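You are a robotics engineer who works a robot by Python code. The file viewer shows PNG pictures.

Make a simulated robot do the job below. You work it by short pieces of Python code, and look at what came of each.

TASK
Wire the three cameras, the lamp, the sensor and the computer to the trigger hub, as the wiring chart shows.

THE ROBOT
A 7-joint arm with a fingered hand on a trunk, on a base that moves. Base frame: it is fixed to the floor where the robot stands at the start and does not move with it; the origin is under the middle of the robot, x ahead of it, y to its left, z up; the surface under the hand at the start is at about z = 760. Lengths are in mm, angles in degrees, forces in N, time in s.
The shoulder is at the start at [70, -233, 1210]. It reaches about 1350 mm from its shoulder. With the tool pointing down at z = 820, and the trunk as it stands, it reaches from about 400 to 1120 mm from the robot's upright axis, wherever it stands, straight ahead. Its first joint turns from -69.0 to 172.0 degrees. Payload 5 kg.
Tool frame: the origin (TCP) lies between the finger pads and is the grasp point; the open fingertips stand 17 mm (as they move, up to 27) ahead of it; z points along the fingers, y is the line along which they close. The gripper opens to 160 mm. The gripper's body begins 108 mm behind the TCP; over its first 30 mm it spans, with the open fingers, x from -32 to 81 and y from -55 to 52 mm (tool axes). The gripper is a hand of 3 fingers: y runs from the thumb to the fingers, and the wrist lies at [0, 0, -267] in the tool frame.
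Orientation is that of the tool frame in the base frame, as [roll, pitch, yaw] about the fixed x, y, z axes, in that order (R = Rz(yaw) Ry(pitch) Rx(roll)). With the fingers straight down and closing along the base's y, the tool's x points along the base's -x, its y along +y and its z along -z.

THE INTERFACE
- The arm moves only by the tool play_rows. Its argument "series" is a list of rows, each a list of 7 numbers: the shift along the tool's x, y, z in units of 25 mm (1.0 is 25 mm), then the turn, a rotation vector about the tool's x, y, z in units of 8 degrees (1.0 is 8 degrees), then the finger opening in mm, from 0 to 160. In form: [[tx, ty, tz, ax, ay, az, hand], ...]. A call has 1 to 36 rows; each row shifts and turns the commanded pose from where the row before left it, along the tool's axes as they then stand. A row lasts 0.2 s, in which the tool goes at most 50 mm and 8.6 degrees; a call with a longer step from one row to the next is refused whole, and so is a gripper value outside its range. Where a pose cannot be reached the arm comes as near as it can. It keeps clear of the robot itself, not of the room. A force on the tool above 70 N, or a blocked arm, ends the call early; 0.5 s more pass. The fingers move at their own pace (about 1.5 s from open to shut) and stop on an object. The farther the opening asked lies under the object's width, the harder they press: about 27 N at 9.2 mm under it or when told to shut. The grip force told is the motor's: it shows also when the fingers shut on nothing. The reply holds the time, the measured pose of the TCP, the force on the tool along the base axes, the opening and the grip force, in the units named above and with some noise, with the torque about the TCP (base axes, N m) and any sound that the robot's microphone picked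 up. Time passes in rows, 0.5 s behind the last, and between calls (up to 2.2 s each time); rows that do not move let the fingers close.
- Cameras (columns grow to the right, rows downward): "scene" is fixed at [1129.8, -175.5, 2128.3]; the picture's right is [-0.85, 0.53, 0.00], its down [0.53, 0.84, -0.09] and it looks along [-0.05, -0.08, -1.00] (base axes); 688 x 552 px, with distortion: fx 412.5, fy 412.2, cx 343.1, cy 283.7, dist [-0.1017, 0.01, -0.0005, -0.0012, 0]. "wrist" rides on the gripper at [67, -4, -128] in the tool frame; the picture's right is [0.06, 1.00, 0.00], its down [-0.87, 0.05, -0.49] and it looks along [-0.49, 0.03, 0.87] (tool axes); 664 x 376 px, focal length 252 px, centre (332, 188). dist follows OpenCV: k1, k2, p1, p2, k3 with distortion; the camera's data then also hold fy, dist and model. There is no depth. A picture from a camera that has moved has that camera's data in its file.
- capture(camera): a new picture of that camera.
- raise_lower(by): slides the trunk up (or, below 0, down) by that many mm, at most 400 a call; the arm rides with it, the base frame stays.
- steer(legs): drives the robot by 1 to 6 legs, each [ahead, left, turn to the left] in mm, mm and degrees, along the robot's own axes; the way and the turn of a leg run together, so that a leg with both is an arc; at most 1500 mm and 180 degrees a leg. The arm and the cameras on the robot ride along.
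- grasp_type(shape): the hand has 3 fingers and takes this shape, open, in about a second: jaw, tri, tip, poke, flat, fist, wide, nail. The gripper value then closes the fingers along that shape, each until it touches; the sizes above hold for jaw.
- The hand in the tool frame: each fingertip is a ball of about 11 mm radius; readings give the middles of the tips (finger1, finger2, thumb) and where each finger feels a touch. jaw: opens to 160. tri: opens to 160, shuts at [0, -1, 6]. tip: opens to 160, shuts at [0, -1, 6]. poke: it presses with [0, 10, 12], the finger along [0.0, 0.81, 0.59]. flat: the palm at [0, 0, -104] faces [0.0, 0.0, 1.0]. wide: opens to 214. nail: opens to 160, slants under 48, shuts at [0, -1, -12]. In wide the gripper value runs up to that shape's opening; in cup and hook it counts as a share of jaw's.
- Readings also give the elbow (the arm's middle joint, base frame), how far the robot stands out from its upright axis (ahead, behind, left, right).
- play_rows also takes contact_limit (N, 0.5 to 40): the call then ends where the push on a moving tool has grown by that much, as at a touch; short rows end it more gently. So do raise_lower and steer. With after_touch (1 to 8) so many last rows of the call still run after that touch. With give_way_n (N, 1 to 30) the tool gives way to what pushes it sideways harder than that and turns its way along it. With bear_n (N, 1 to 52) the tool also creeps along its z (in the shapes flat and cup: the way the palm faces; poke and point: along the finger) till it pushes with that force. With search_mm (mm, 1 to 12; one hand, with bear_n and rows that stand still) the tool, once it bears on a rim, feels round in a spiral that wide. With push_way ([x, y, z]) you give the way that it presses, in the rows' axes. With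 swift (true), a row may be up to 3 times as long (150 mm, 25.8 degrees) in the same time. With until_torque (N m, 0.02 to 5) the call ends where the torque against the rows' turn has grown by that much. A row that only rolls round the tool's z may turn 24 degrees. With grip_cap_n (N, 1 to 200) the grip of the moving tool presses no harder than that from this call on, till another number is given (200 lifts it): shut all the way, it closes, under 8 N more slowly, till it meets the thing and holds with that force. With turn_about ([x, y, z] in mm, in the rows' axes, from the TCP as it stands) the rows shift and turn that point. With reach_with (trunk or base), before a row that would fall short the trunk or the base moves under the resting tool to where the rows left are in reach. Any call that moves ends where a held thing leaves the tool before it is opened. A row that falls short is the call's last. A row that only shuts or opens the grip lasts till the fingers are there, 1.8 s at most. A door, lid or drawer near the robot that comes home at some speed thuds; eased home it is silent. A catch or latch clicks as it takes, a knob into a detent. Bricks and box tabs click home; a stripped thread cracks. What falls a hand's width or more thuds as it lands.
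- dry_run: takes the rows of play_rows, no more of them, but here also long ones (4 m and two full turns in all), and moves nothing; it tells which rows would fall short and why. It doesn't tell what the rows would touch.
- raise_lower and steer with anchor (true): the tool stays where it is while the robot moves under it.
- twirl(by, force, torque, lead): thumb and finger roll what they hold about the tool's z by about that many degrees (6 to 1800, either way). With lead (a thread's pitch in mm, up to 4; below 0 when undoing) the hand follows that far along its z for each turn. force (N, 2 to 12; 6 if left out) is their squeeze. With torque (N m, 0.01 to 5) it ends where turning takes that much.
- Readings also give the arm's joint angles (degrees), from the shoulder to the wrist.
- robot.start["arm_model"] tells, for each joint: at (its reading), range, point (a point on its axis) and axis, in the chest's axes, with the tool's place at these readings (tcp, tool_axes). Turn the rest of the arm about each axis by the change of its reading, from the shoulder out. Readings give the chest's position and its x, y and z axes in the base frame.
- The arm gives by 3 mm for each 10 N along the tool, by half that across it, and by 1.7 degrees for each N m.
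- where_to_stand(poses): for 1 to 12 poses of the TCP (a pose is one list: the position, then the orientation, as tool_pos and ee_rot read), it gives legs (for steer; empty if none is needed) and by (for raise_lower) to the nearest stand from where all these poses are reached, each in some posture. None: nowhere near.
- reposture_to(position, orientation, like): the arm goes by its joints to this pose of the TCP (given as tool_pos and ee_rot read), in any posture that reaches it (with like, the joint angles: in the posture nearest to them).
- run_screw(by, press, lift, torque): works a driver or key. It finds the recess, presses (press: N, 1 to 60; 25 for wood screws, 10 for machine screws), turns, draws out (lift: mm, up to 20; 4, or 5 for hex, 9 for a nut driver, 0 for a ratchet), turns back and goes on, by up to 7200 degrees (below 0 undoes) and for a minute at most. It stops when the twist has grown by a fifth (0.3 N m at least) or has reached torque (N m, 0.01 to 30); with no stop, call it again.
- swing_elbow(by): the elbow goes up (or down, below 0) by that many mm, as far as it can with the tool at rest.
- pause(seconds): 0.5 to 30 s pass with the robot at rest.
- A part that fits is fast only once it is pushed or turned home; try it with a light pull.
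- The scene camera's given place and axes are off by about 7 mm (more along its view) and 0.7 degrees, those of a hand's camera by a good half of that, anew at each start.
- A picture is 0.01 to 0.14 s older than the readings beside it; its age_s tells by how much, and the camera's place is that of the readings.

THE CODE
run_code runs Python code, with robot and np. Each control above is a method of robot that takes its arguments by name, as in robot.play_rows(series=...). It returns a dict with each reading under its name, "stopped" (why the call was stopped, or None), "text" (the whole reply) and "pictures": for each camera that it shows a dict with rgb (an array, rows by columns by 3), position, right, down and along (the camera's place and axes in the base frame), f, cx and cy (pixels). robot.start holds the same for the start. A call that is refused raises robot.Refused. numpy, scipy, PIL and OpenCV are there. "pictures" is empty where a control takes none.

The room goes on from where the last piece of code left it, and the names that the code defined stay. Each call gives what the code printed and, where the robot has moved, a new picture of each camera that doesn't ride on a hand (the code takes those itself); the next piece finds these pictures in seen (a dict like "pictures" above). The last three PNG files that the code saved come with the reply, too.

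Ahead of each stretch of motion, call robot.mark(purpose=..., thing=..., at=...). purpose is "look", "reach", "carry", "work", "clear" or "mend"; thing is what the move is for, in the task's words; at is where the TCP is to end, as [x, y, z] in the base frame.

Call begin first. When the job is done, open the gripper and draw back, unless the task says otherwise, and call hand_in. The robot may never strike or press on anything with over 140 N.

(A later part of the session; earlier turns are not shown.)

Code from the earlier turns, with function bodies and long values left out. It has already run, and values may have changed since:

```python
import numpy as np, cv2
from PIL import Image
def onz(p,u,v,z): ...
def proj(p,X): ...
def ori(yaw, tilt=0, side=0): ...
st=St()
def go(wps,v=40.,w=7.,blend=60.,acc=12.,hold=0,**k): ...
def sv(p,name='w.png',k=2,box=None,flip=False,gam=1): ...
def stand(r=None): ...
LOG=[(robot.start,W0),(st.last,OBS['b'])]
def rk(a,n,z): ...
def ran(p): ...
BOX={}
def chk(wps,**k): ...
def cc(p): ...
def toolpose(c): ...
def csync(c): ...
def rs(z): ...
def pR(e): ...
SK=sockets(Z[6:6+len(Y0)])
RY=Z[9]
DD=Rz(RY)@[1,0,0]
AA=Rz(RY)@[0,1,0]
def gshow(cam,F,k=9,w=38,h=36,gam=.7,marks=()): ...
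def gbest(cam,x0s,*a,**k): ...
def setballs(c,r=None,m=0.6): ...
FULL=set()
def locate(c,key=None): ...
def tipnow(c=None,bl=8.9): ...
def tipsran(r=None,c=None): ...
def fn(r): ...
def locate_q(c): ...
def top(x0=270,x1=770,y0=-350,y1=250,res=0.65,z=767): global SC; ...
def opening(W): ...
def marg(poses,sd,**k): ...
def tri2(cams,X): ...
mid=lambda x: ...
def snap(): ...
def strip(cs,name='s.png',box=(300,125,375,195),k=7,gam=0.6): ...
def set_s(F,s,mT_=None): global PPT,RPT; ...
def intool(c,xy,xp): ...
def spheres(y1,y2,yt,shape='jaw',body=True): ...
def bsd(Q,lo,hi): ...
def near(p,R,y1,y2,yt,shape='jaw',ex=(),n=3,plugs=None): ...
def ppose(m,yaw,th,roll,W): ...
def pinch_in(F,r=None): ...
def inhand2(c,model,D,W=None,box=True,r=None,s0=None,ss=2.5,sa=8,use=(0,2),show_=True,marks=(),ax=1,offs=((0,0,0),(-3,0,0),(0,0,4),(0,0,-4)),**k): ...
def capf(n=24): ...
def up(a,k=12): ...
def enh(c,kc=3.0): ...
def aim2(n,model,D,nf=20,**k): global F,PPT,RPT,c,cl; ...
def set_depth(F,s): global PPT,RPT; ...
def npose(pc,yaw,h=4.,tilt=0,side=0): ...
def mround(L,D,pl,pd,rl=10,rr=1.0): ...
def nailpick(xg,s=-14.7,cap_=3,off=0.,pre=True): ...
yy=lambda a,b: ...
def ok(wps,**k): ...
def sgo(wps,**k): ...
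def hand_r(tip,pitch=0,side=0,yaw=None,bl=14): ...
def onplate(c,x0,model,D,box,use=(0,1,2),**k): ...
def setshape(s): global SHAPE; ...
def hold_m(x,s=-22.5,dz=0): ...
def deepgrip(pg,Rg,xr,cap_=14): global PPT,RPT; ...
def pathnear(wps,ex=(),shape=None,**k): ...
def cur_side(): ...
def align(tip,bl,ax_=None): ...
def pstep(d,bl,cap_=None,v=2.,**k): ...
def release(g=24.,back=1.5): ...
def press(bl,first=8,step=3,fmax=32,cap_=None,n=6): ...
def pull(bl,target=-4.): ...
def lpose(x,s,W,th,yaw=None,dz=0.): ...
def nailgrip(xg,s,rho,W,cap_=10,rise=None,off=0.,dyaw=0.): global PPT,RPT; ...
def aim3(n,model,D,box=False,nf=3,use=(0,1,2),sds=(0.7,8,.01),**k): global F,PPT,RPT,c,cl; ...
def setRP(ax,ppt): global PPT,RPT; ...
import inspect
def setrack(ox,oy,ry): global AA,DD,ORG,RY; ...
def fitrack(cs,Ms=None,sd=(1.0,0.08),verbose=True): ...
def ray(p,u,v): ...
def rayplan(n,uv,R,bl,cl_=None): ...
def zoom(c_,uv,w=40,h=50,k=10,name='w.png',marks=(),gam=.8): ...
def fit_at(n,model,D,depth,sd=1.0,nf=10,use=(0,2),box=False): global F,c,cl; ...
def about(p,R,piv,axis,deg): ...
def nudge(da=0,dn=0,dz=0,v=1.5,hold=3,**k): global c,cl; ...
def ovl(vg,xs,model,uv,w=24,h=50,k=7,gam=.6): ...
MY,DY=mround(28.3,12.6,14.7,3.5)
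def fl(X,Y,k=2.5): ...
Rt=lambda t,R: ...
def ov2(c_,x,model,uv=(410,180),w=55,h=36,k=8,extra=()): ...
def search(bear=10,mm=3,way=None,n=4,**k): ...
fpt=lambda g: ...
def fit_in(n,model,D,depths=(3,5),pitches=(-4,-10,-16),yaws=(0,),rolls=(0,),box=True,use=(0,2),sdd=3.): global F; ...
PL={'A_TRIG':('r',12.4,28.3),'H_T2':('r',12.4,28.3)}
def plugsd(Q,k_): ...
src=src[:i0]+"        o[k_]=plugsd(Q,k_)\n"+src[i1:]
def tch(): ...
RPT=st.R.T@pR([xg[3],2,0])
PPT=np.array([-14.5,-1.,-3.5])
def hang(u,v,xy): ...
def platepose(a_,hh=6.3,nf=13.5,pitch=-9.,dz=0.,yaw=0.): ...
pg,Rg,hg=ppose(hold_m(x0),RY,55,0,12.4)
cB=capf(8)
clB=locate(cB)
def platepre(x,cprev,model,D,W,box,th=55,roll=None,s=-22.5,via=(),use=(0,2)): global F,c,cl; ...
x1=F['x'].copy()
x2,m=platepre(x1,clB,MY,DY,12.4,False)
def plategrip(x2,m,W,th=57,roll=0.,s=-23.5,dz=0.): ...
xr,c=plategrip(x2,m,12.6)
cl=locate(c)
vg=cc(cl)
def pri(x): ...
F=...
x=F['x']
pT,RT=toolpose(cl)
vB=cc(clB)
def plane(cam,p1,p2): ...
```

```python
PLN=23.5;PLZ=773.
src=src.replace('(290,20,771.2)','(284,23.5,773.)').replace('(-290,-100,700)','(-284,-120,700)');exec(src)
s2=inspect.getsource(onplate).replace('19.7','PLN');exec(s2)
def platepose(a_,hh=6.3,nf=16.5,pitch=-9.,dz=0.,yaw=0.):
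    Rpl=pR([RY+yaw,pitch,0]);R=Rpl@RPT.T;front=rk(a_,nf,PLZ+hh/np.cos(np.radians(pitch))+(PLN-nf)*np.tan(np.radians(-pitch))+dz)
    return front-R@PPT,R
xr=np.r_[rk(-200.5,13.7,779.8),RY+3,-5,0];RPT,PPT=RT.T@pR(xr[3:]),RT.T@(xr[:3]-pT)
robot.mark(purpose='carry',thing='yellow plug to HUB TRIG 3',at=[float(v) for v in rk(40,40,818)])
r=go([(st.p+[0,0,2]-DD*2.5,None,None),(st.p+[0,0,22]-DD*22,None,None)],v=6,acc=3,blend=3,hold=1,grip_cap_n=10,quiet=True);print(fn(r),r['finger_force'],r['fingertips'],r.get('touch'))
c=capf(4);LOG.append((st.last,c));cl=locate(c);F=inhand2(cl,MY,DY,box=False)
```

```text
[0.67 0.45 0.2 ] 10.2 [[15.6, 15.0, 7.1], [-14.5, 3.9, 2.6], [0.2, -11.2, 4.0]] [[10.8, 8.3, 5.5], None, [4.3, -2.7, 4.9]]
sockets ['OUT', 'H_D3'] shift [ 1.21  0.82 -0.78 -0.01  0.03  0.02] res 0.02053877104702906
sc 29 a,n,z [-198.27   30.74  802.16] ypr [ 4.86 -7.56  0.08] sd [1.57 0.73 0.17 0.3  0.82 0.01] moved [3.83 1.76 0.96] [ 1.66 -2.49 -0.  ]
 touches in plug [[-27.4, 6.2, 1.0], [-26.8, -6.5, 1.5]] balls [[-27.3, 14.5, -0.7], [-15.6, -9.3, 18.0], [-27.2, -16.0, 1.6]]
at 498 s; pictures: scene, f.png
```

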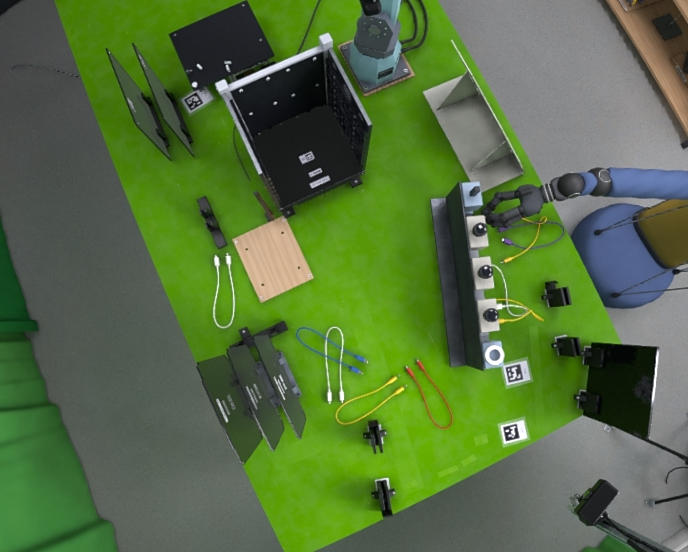

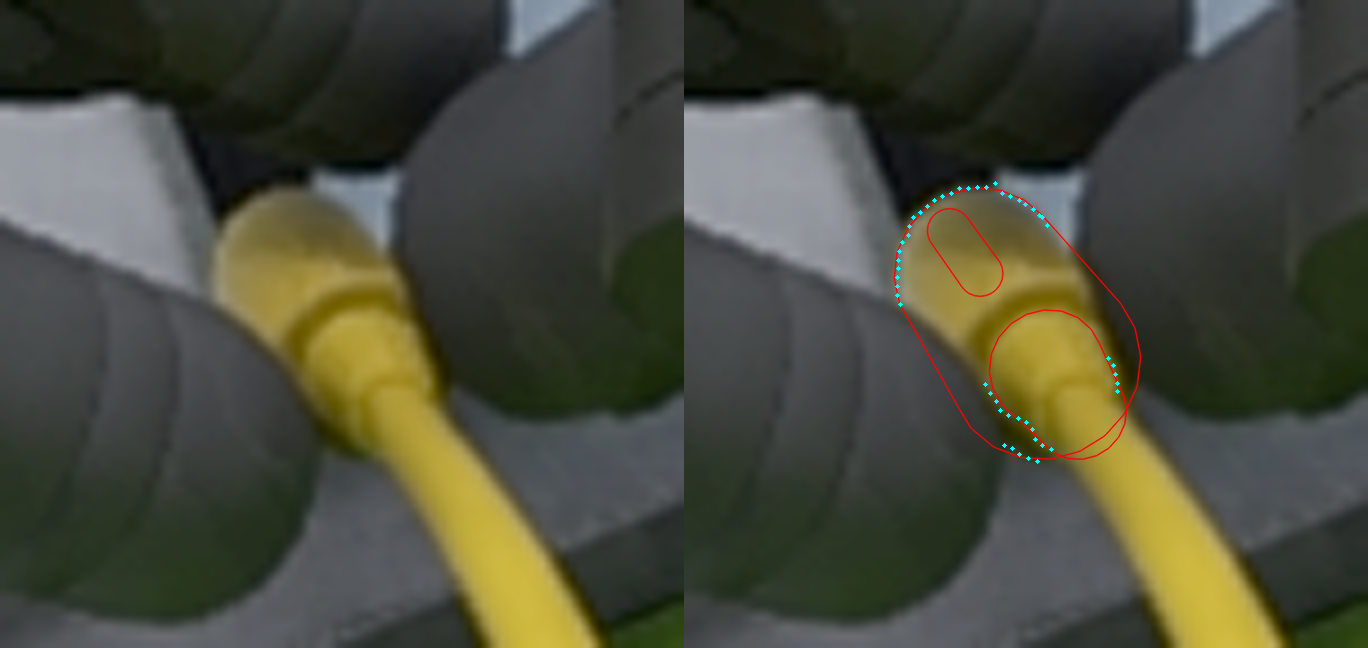

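```python
RPT,PPT=F['RPT'],F['PPT'];set_depth(F,-25.5);csync(cl)
S_=SK['H_T3'].copy()
p1,R1=hand_r(S_-DD*7,pitch=0,side=6,bl=14.7)
ft=np.array(st.last['fingertips']);print(near(p1,R1,*ft[:,1],'jaw',n=3),near(p1+DD*21.7,R1,*ft[:,1],'jaw',n=3))
wps=[(p1-AA*170-DD*35+[0,0,18],R1,None),(p1-AA*30-DD*35+[0,0,20],R1,None),(p1-DD*10+[0,0,2],R1,None),(p1,R1,None)]
print(pathnear(wps,v=22,blend=25,acc=6))
r=sgo(wps,v=22,blend=25,acc=6,hold=2,quiet=True);print(fn(r),r['finger_force'],r['fingertips'],r.get('touch'))
aim2('H_T3',MY,DY,nf=6,box=False,s0=-25.5,ss=1.5)
```

```text
[(13.3, 'H_T2', 'f10.5'), (21.3, 'holder1', 'cam'), (23.2, 'hub', 'f20.0')] [(1.5, 'hub', 'f20.0'), (6.7, 'H_T2', 'f10.5'), (18.5, 'tops', 'f21.25')]
[('holder1', (7.7, 'cam')), ('H_T2', (13.3, 'f10.5')), ('hub', (23.2, 'f20.0')), ('table', (30.8, 'f1nail'))]
16 clear (6, 'holder1') | every row is in reach
[-0.36  0.13 -0.14] 10.4 [[15.7, 14.0, 5.9], [-14.6, 2.4, 3.0], [-0.4, -12.3, 4.1]] [[11.2, 7.2, 6.2], None, [5.0, -4.3, 5.6]]
sockets ['B_TRIG', 'B_DATA', 'H_LAMP', 'H_T1'] shift [ 1.57 -0.96 -0.09  0.02  0.02  0.  ] res 0.05256194318002372
sc 22 a,n,z [ 41.18  20.18 809.69] ypr [ 3.38  0.62 10.12] sd [0.95 0.52 0.28 0.33 0.57 0.01] moved [ 1.12  0.65 -1.19] [3.6  0.63 0.  ]
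 touches in plug [[-26.6, 6.3, 0.0], [-27.1, -6.8, 0.2]] balls [[-27.3, 14.4, -0.2], [-16.3, -10.5, 17.6], [-27.6, -16.4, 1.7]]
tip minus socket (a,n,z) [ 1.99  5.5  -1.77]
at 502 s; pictures: scene, w.png, f.png
```

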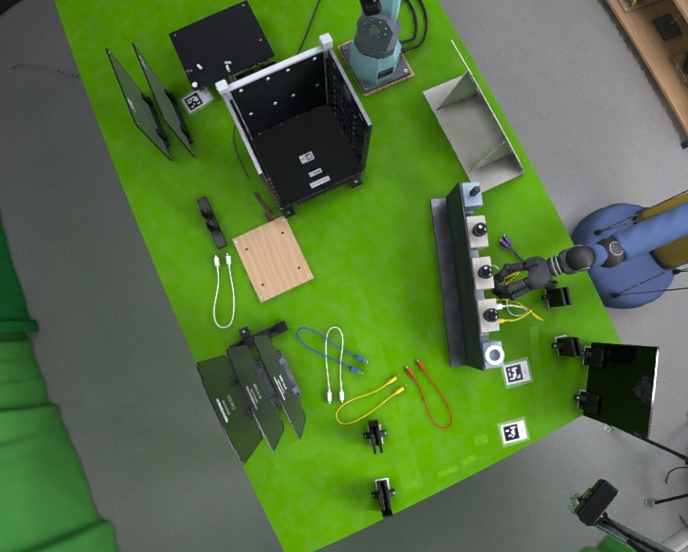

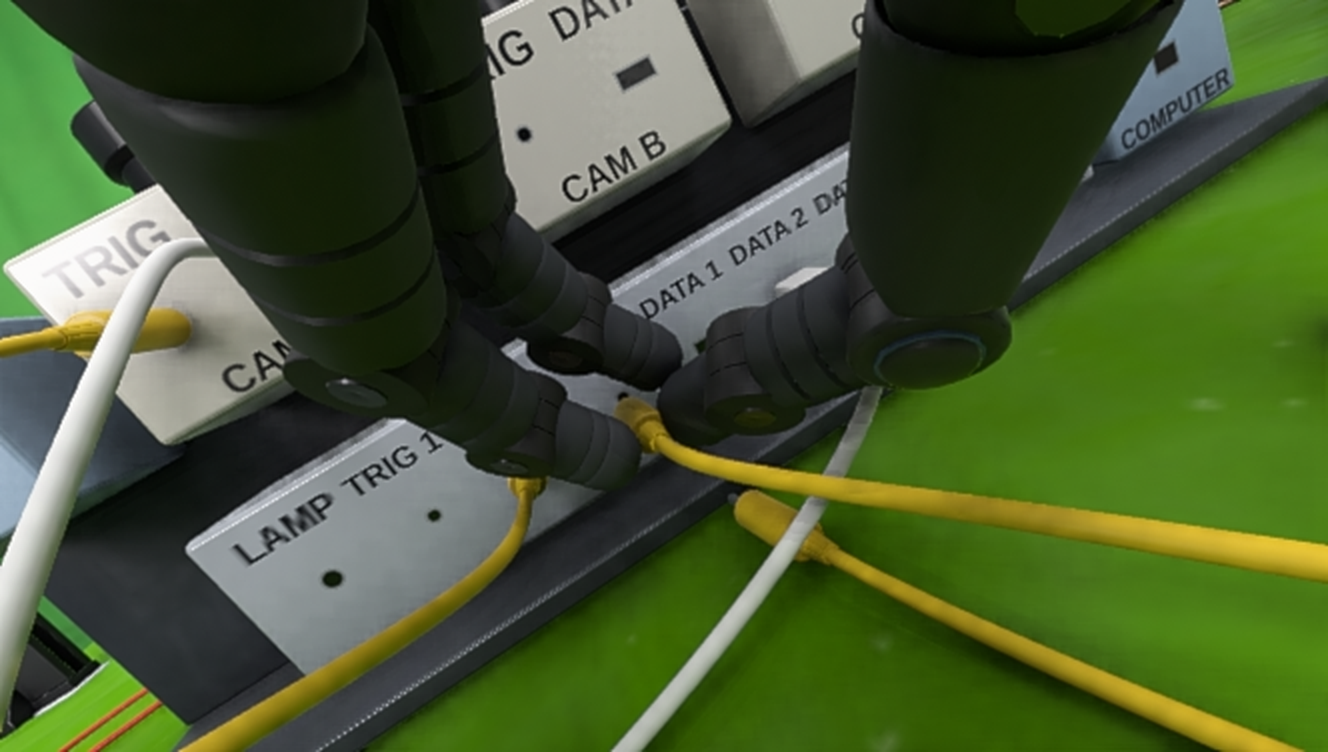

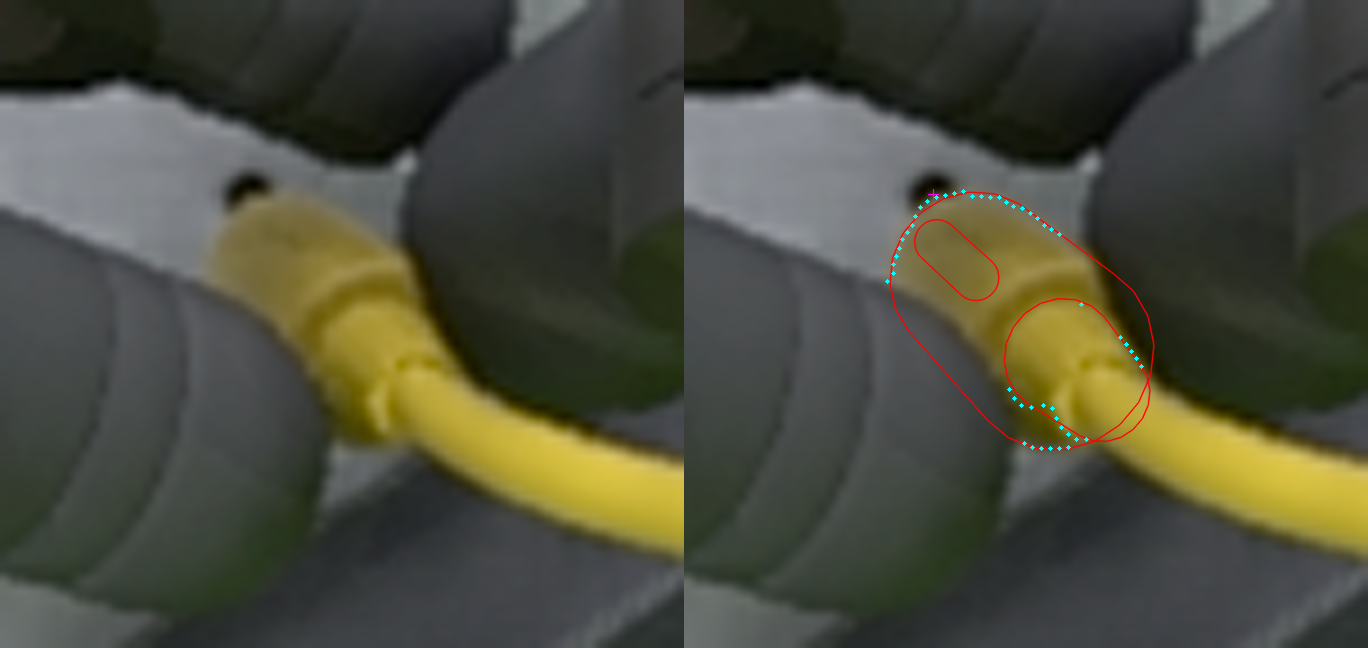

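```python
import inspect
c=capf(12);sv(c,'w.png',2,flip=True);cl=locate_q(c);print(ran(tipnow(cl,14.7))-ran(S_), tipsran(c=cl).round(1))
s=robot.capture(camera='scene');from PIL import Image
Image.fromarray(s['pictures']['scene']['rgb']).resize((1376,1104),Image.LANCZOS).save('s.png')
```

```text
[ 1.99  5.5  -1.77] [[ 53.8  48.2 812.3]
 [ 26.9  35.4 825.4]
 [ 23.1  46.8 808.8]]
at 502 s; pictures: w.png, s.png
```

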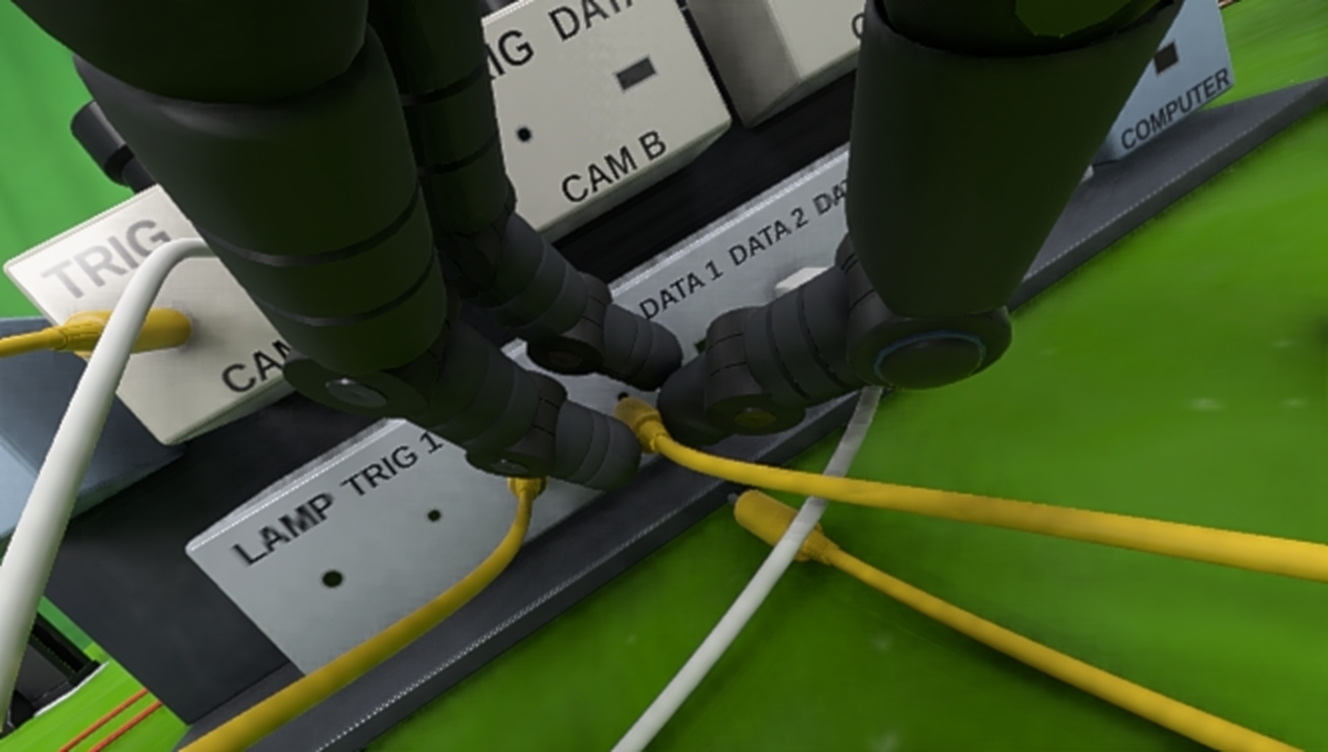

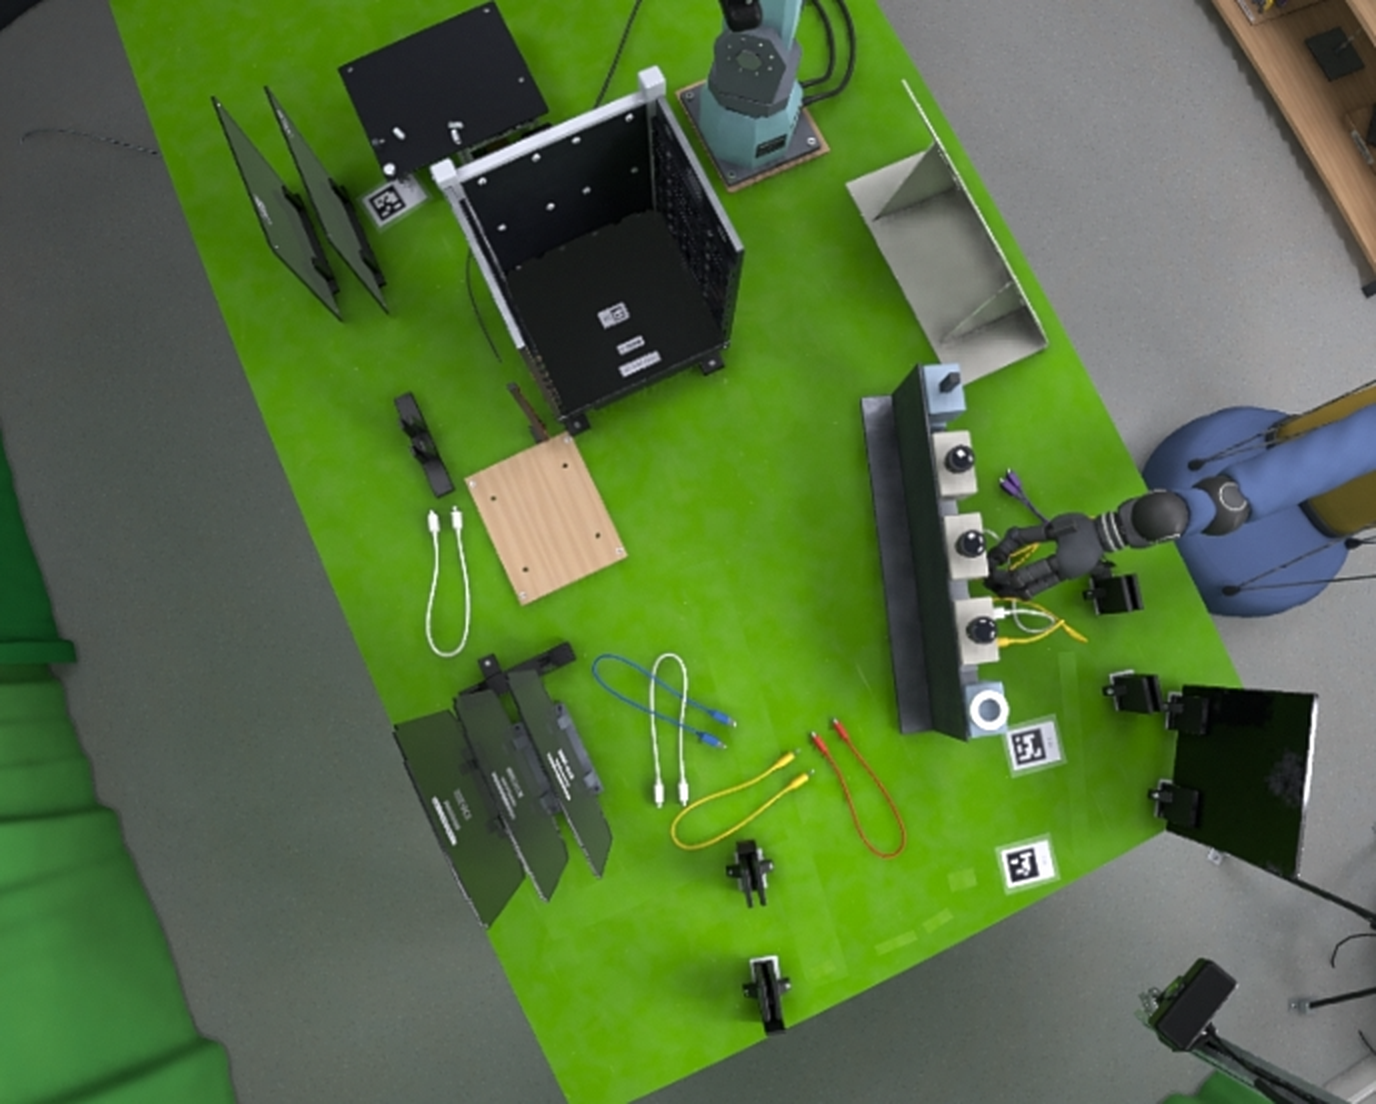

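```python
p_,R_=align(S_-DD*2.0,14.7)
print(ran(p_),near(p_,R_,14.0,2.4,-12.3,'jaw',n=4));print(near(p_+DD*16.7,R_,14.0,2.4,-12.3,'jaw',n=4))
robot.mark(purpose='carry',thing='yellow lead plug for HUB TRIG 3',at=(p_+DD*16.7).round().tolist())
r=go([(p_,R_,None)],v=3,w=2,acc=3,hold=2,quiet=True);print(fn(r))
aim2('H_T3',MY,DY,box=False,s0=-26)
zoom(cl,proj(cc(cl),S_)[0] if proj(cc(cl),S_).ndim>1 else proj(cc(cl),S_),w=30,h=30,k=14,name='z.png');
```

```text
[ 33.12  44.07 818.92] [(10.8, 'H_T2', 'f10.5'), (20.7, 'hub', 'f20.0'), (21.4, 'holder1', 'cam'), (28.3, 'plate', 'thnail')]
[(4.0, 'hub', 'f20.0'), (6.5, 'H_T2', 'f10.5'), (19.7, 'tops', 'f21.25'), (25.1, 'plate', 'thnail')]
[-0.49  0.27 -0.37]
sockets ['B_TRIG', 'B_DATA', 'H_LAMP', 'H_T1'] shift [ 0.33 -1.08  0.23  0.02  0.01  0.04] res 0.06347304374963869
sc 24 a,n,z [ 40.43  18.46 811.36] ypr [ 0.66  0.39 10.17] sd [1.14 0.69 0.32 0.34 0.61 0.01] moved [-1.06  0.53  0.21] [ 0.56  0.32 -0.  ]
 touches in plug [[-24.9, 6.4, 0.0], [-26.9, -6.1, 0.6]] balls [[-26.1, 14.1, -0.6], [-15.4, -10.9, 17.3], [-26.7, -16.7, 1.3]]
tip minus socket (a,n,z) [ 0.54  3.76 -0.05]
at 503 s; pictures: scene, w.png, f.png, z.png
```

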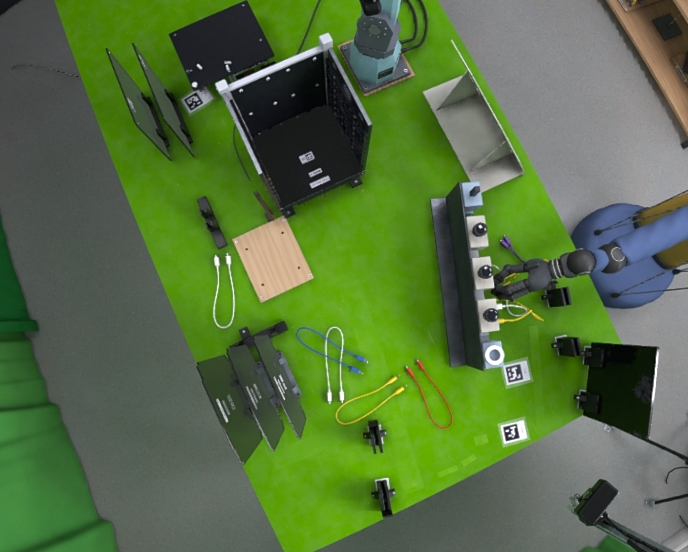

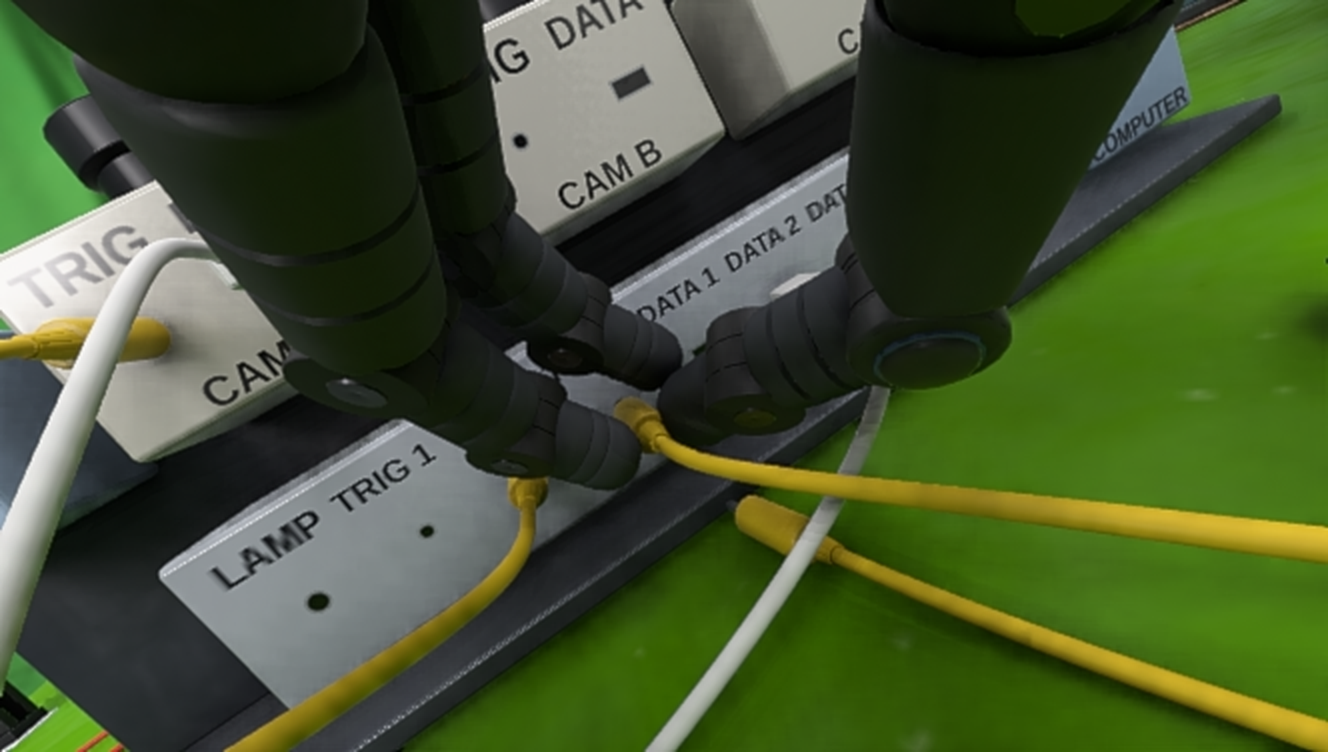

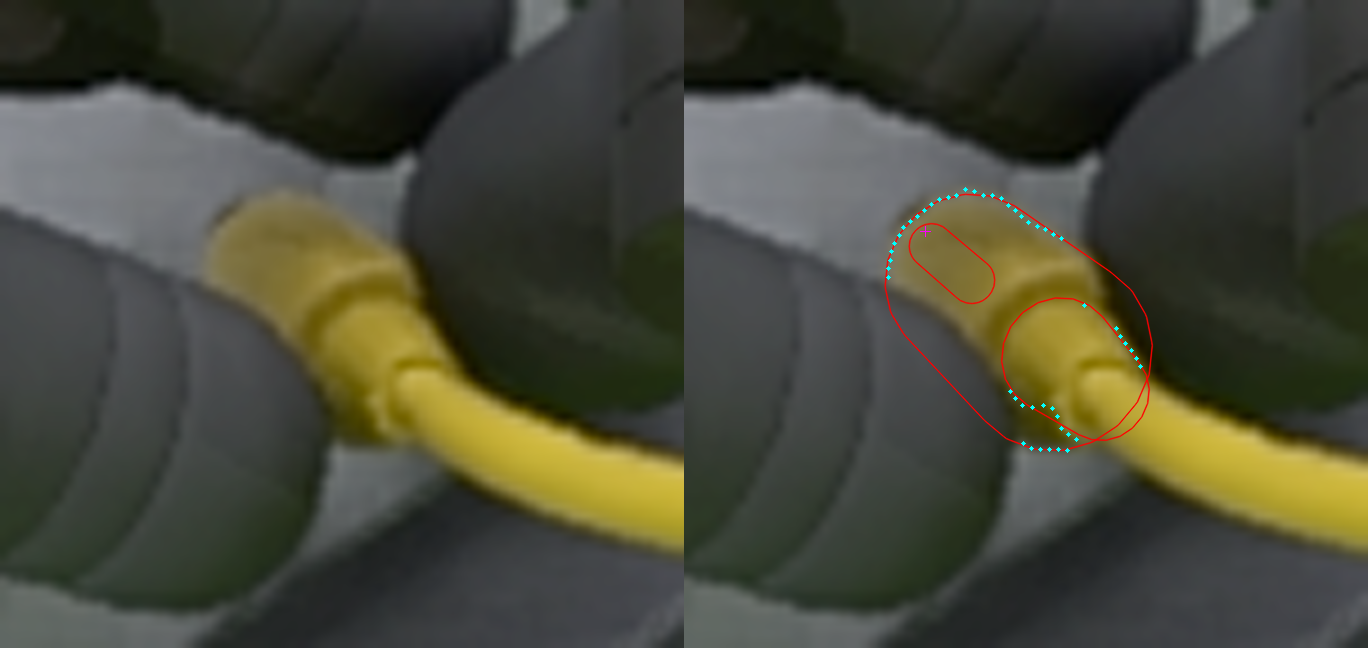

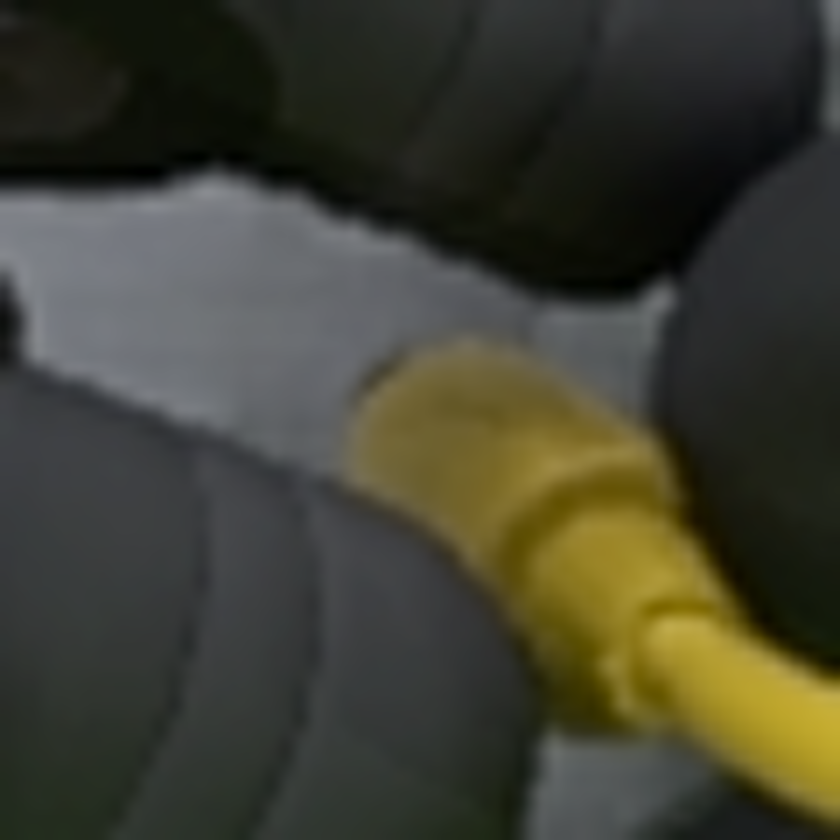

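```python
robot.mark(purpose='work',thing='yellow lead plug into HUB TRIG 3',at=(st.p+DD*18.5).round().tolist())
r=go([(st.p-AA*0.5+DD*8.5,None,None)],v=2,acc=2,hold=2,quiet=True);c=capf(4);cl=locate_q(c)
print(fn(r),r['finger_force'],r.get('touch'),r.get('heard'),(ran(tipnow(cl,14.7))-ran(S_)).round(1))
zoom(cl,proj(cc(cl),S_).ravel(),w=30,h=30,k=12,name='z.png');
```

```text
[-0.18  0.5  -0.11] 10.1 [[10.5, 7.2, 5.1], None, [4.9, -4.7, 5.5]] None [-0.2 -5.  -0.1]
at 504 s; pictures: scene, z.png
```

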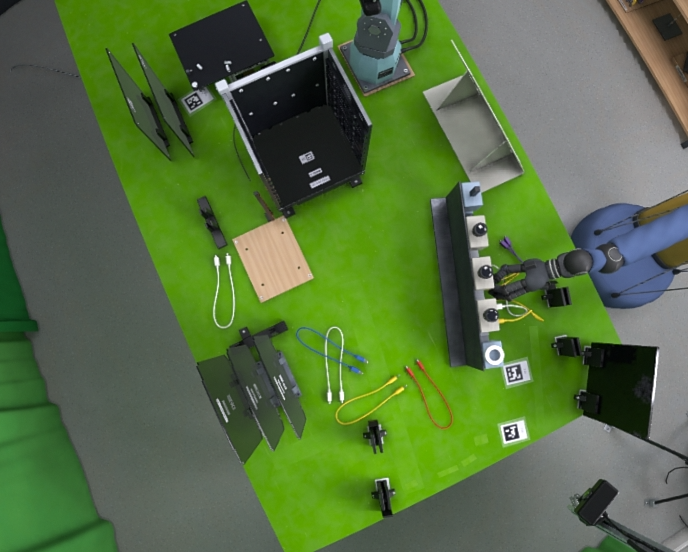

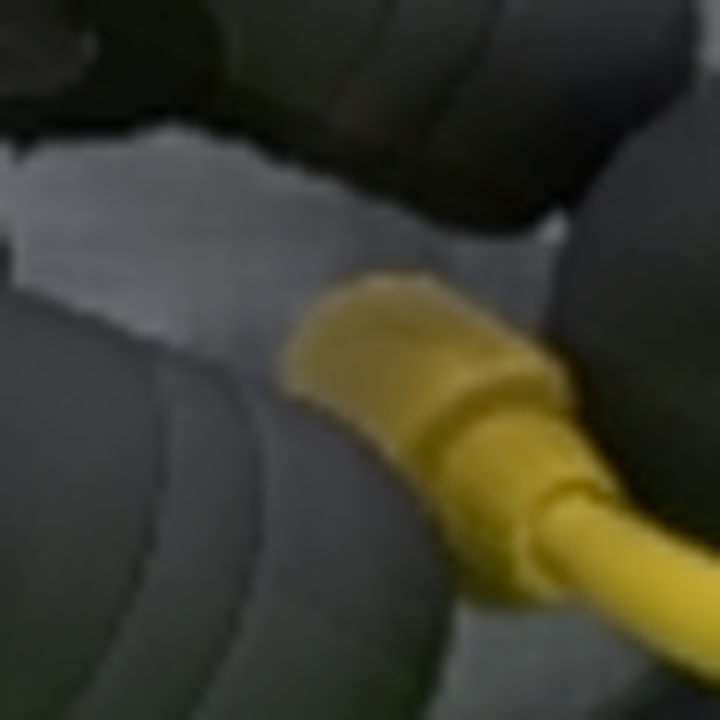

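```python
cs=press(14.7,first=12,step=2.5,fmax=22,cap_=18,n=4)
zoom(cl,proj(cc(cl),S_).ravel(),w=30,h=30,k=12,name='z.png');
Image.fromarray(np.hstack([zoom(c_,proj(cc(cl),S_).ravel(),w=24,h=30,k=7,name=None) for c_ in cs[-4:]])).save('z.png')
```

```text
t 506.3 F [-0.4 10.8  0.4] gf 18.4 depth [  0.2 -13.6  -1. ] f2 [ 24.3  16.6 824.9] [[10.7, 7.4, 5.3], None, [2.0, -3.6, 5.2]] None
t 507.2 F [-0.2  8.7 -0.3] gf 17.7 depth [  0.2 -16.6  -0.8] f2 [ 24.3  13.7 825.2] [[11.8, 7.6, 5.0], None, [3.8, -4.2, 5.1]] snap
at 507 s; pictures: scene, z.png
```

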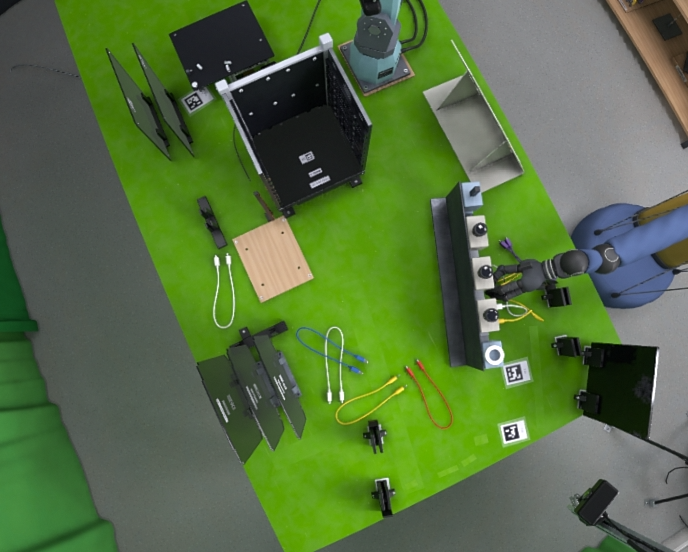

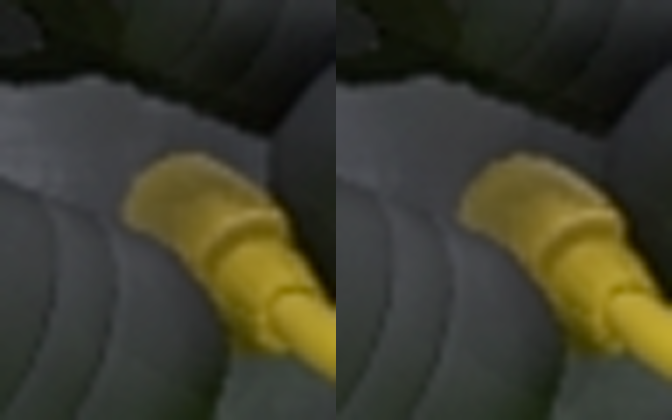

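```python
c=pull(14.7)
FULL.add('H_T3')
for g in (12,14,16,18,20): print(g,near(st.p+DD*1.5,st.R,g/2+10.5,g/2+10.5,-g/2-11,'jaw',n=4))
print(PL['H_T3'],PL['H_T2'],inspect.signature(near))
```

```text
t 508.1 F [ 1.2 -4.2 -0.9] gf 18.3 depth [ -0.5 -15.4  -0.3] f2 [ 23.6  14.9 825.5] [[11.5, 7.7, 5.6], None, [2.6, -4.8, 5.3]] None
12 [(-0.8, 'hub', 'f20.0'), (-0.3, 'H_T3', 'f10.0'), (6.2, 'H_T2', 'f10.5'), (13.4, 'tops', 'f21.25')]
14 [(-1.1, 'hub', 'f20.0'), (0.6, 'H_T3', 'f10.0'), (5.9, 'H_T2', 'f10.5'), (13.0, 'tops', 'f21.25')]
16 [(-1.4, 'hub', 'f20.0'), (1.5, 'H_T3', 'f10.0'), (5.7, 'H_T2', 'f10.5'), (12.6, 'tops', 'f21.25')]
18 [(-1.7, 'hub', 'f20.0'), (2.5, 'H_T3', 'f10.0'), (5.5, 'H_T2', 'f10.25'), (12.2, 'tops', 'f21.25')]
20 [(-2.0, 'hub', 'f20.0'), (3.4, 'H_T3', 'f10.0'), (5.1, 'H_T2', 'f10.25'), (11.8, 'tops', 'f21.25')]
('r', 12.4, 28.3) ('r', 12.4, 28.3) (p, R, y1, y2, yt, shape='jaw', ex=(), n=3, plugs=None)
at 508 s; pictures: scene
```

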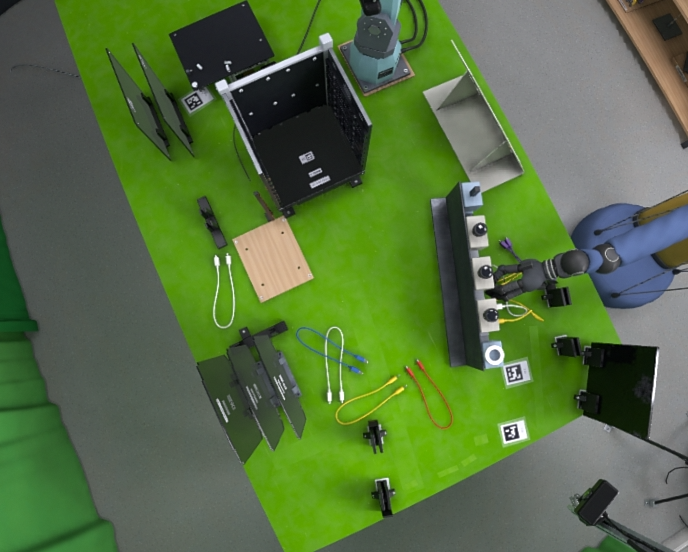

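```python
robot.mark(purpose='clear',thing='yellow lead plug in HUB TRIG 3',at=(st.p-DD*25+[0,0,25]).round().tolist())
release(20.,1.0)
c=capf(12);cl=locate(c);sv(c,'w.png',2,flip=True);cA=cl;print(ran(toolpose(cl)[0]),ran(st.p))
top(400,720,-220,180,0.4)
```

```text
release [0.09 0.27 1.  ] [None, None, [5.0, -4.1, 5.7]] None
sockets ['B_TRIG', 'B_DATA', 'H_LAMP', 'H_T1'] shift [ 1.09 -0.51 -0.39  0.01  0.01  0.07] res 0.10015866737080614
[ 32.46  26.55 817.92] [ 32.46  27.25 818.7 ]
at 509 s; pictures: scene, w.png, o.png
```

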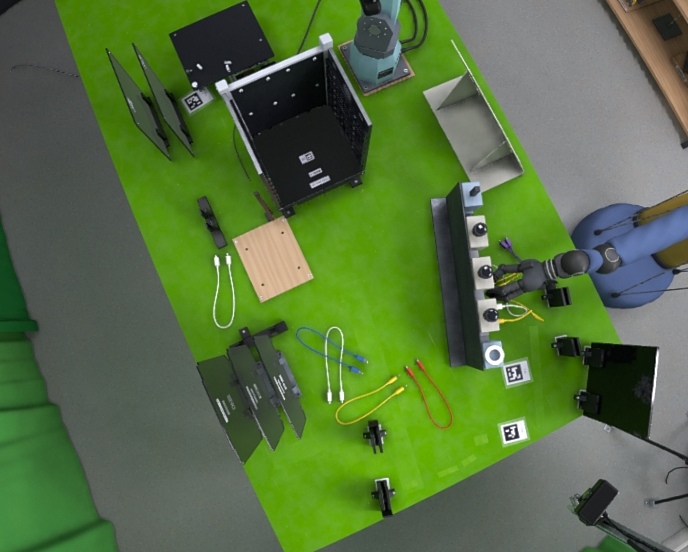

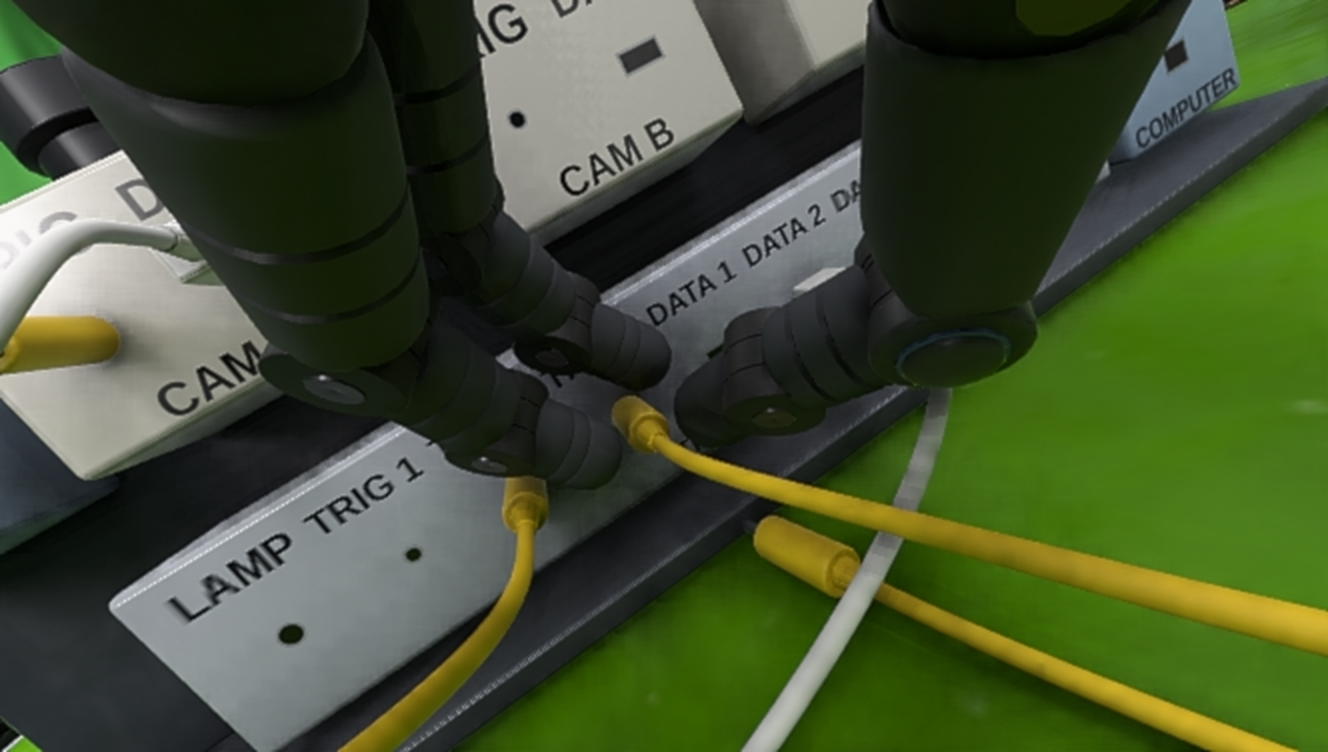

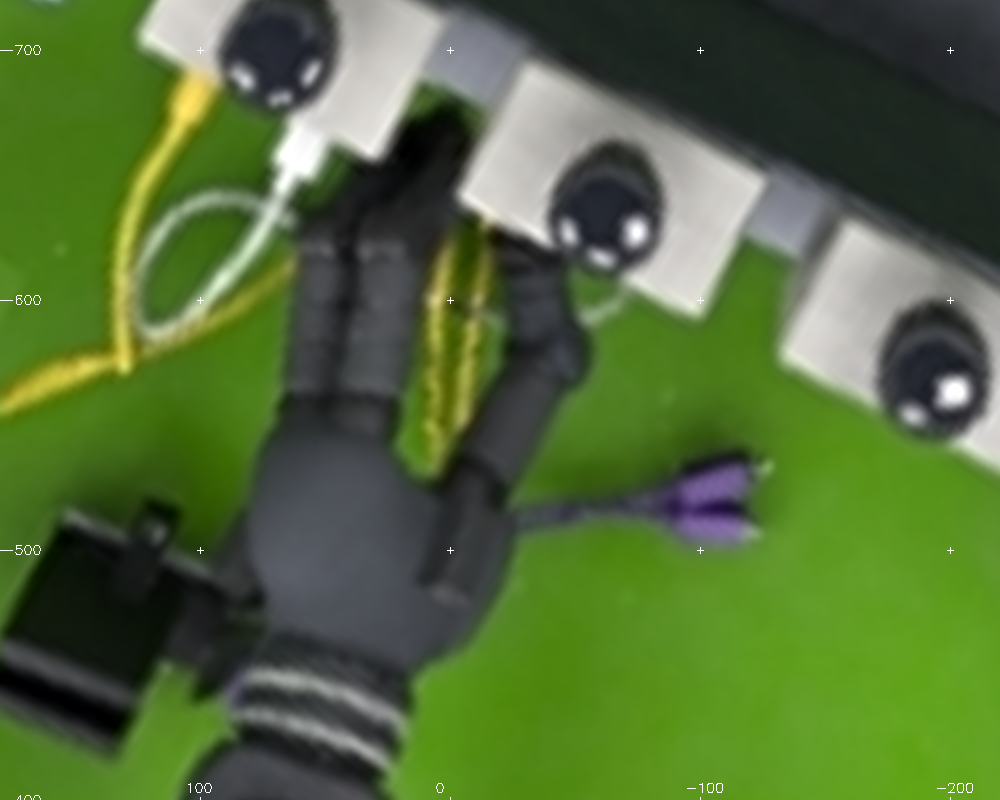

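```python
print(ran(np.array([492,122,800])),BOX['holder1'])
R1=ori(RY+15,25);p1=rk(0,105,900)
wps=[(st.p-AA*1.5-DD*12+[0,0,20],None,None),(rk(20,65,880),Rt(-12,st.R),22),(p1,R1,24)]
print(pathnear(wps,v=25,blend=20),marg([(p1,R1)],stand()));chk(wps,v=25,blend=20)
```

```text
[ 83.76 247.43 800.  ] (array([492., 122., 818.]), array([22., 42., 58.]), array([[ 0.91,  0.41,  0.  ],
       [-0.41,  0.91, -0.  ],
       [-0.  ,  0.  ,  1.  ]]))
[('hub', (4.3, 'f20.0')), ('H_T3', (7.8, 'f10.0')), ('tops', (11.3, 'f21.0')), ('A_DATA', (31.6, 'f11.25'))] [np.float64(36.0)]
12 clear (31, 'holder1') | every row is in reach
at 509 s; pictures: scene
```

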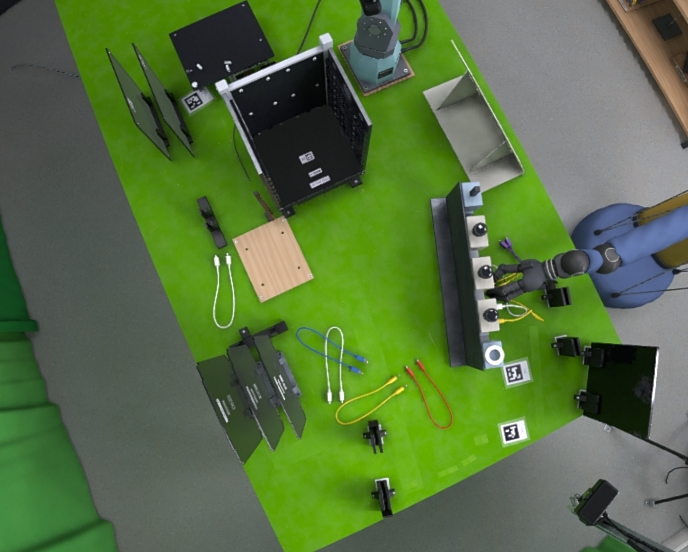

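```python
R1=ori(RY+15,3);p1=rk(0,115,890)
wps=[(st.p-AA*1.5-DD*12+[0,0,20],None,None),(rk(20,68,872),Rt(-14,st.R),22),(p1,R1,24)]
print(pathnear(wps,v=25,blend=20),marg([(p1,R1)],stand()))
robot.mark(purpose='clear',thing='yellow lead plug in HUB TRIG 3',at=p1.round().tolist())
r=sgo(wps,v=28,blend=20,hold=1,quiet=True);print(fn(r))
c=capf(8);cB=c;sv(c,'w.png',2,flip=True);top(380,700,-200,200,0.4)
```

```text
[('hub', (4.5, 'f20.0')), ('H_T3', (8.0, 'f10.0')), ('tops', (11.3, 'f21.0')), ('A_DATA', (34.1, 'f11.5'))] [np.float64(24.468942204014326)]
13 clear (30, 'holder1') | every row is in reach
[ 0.31  0.27 -0.5 ]
at 513 s; pictures: scene, w.png, o.png
```

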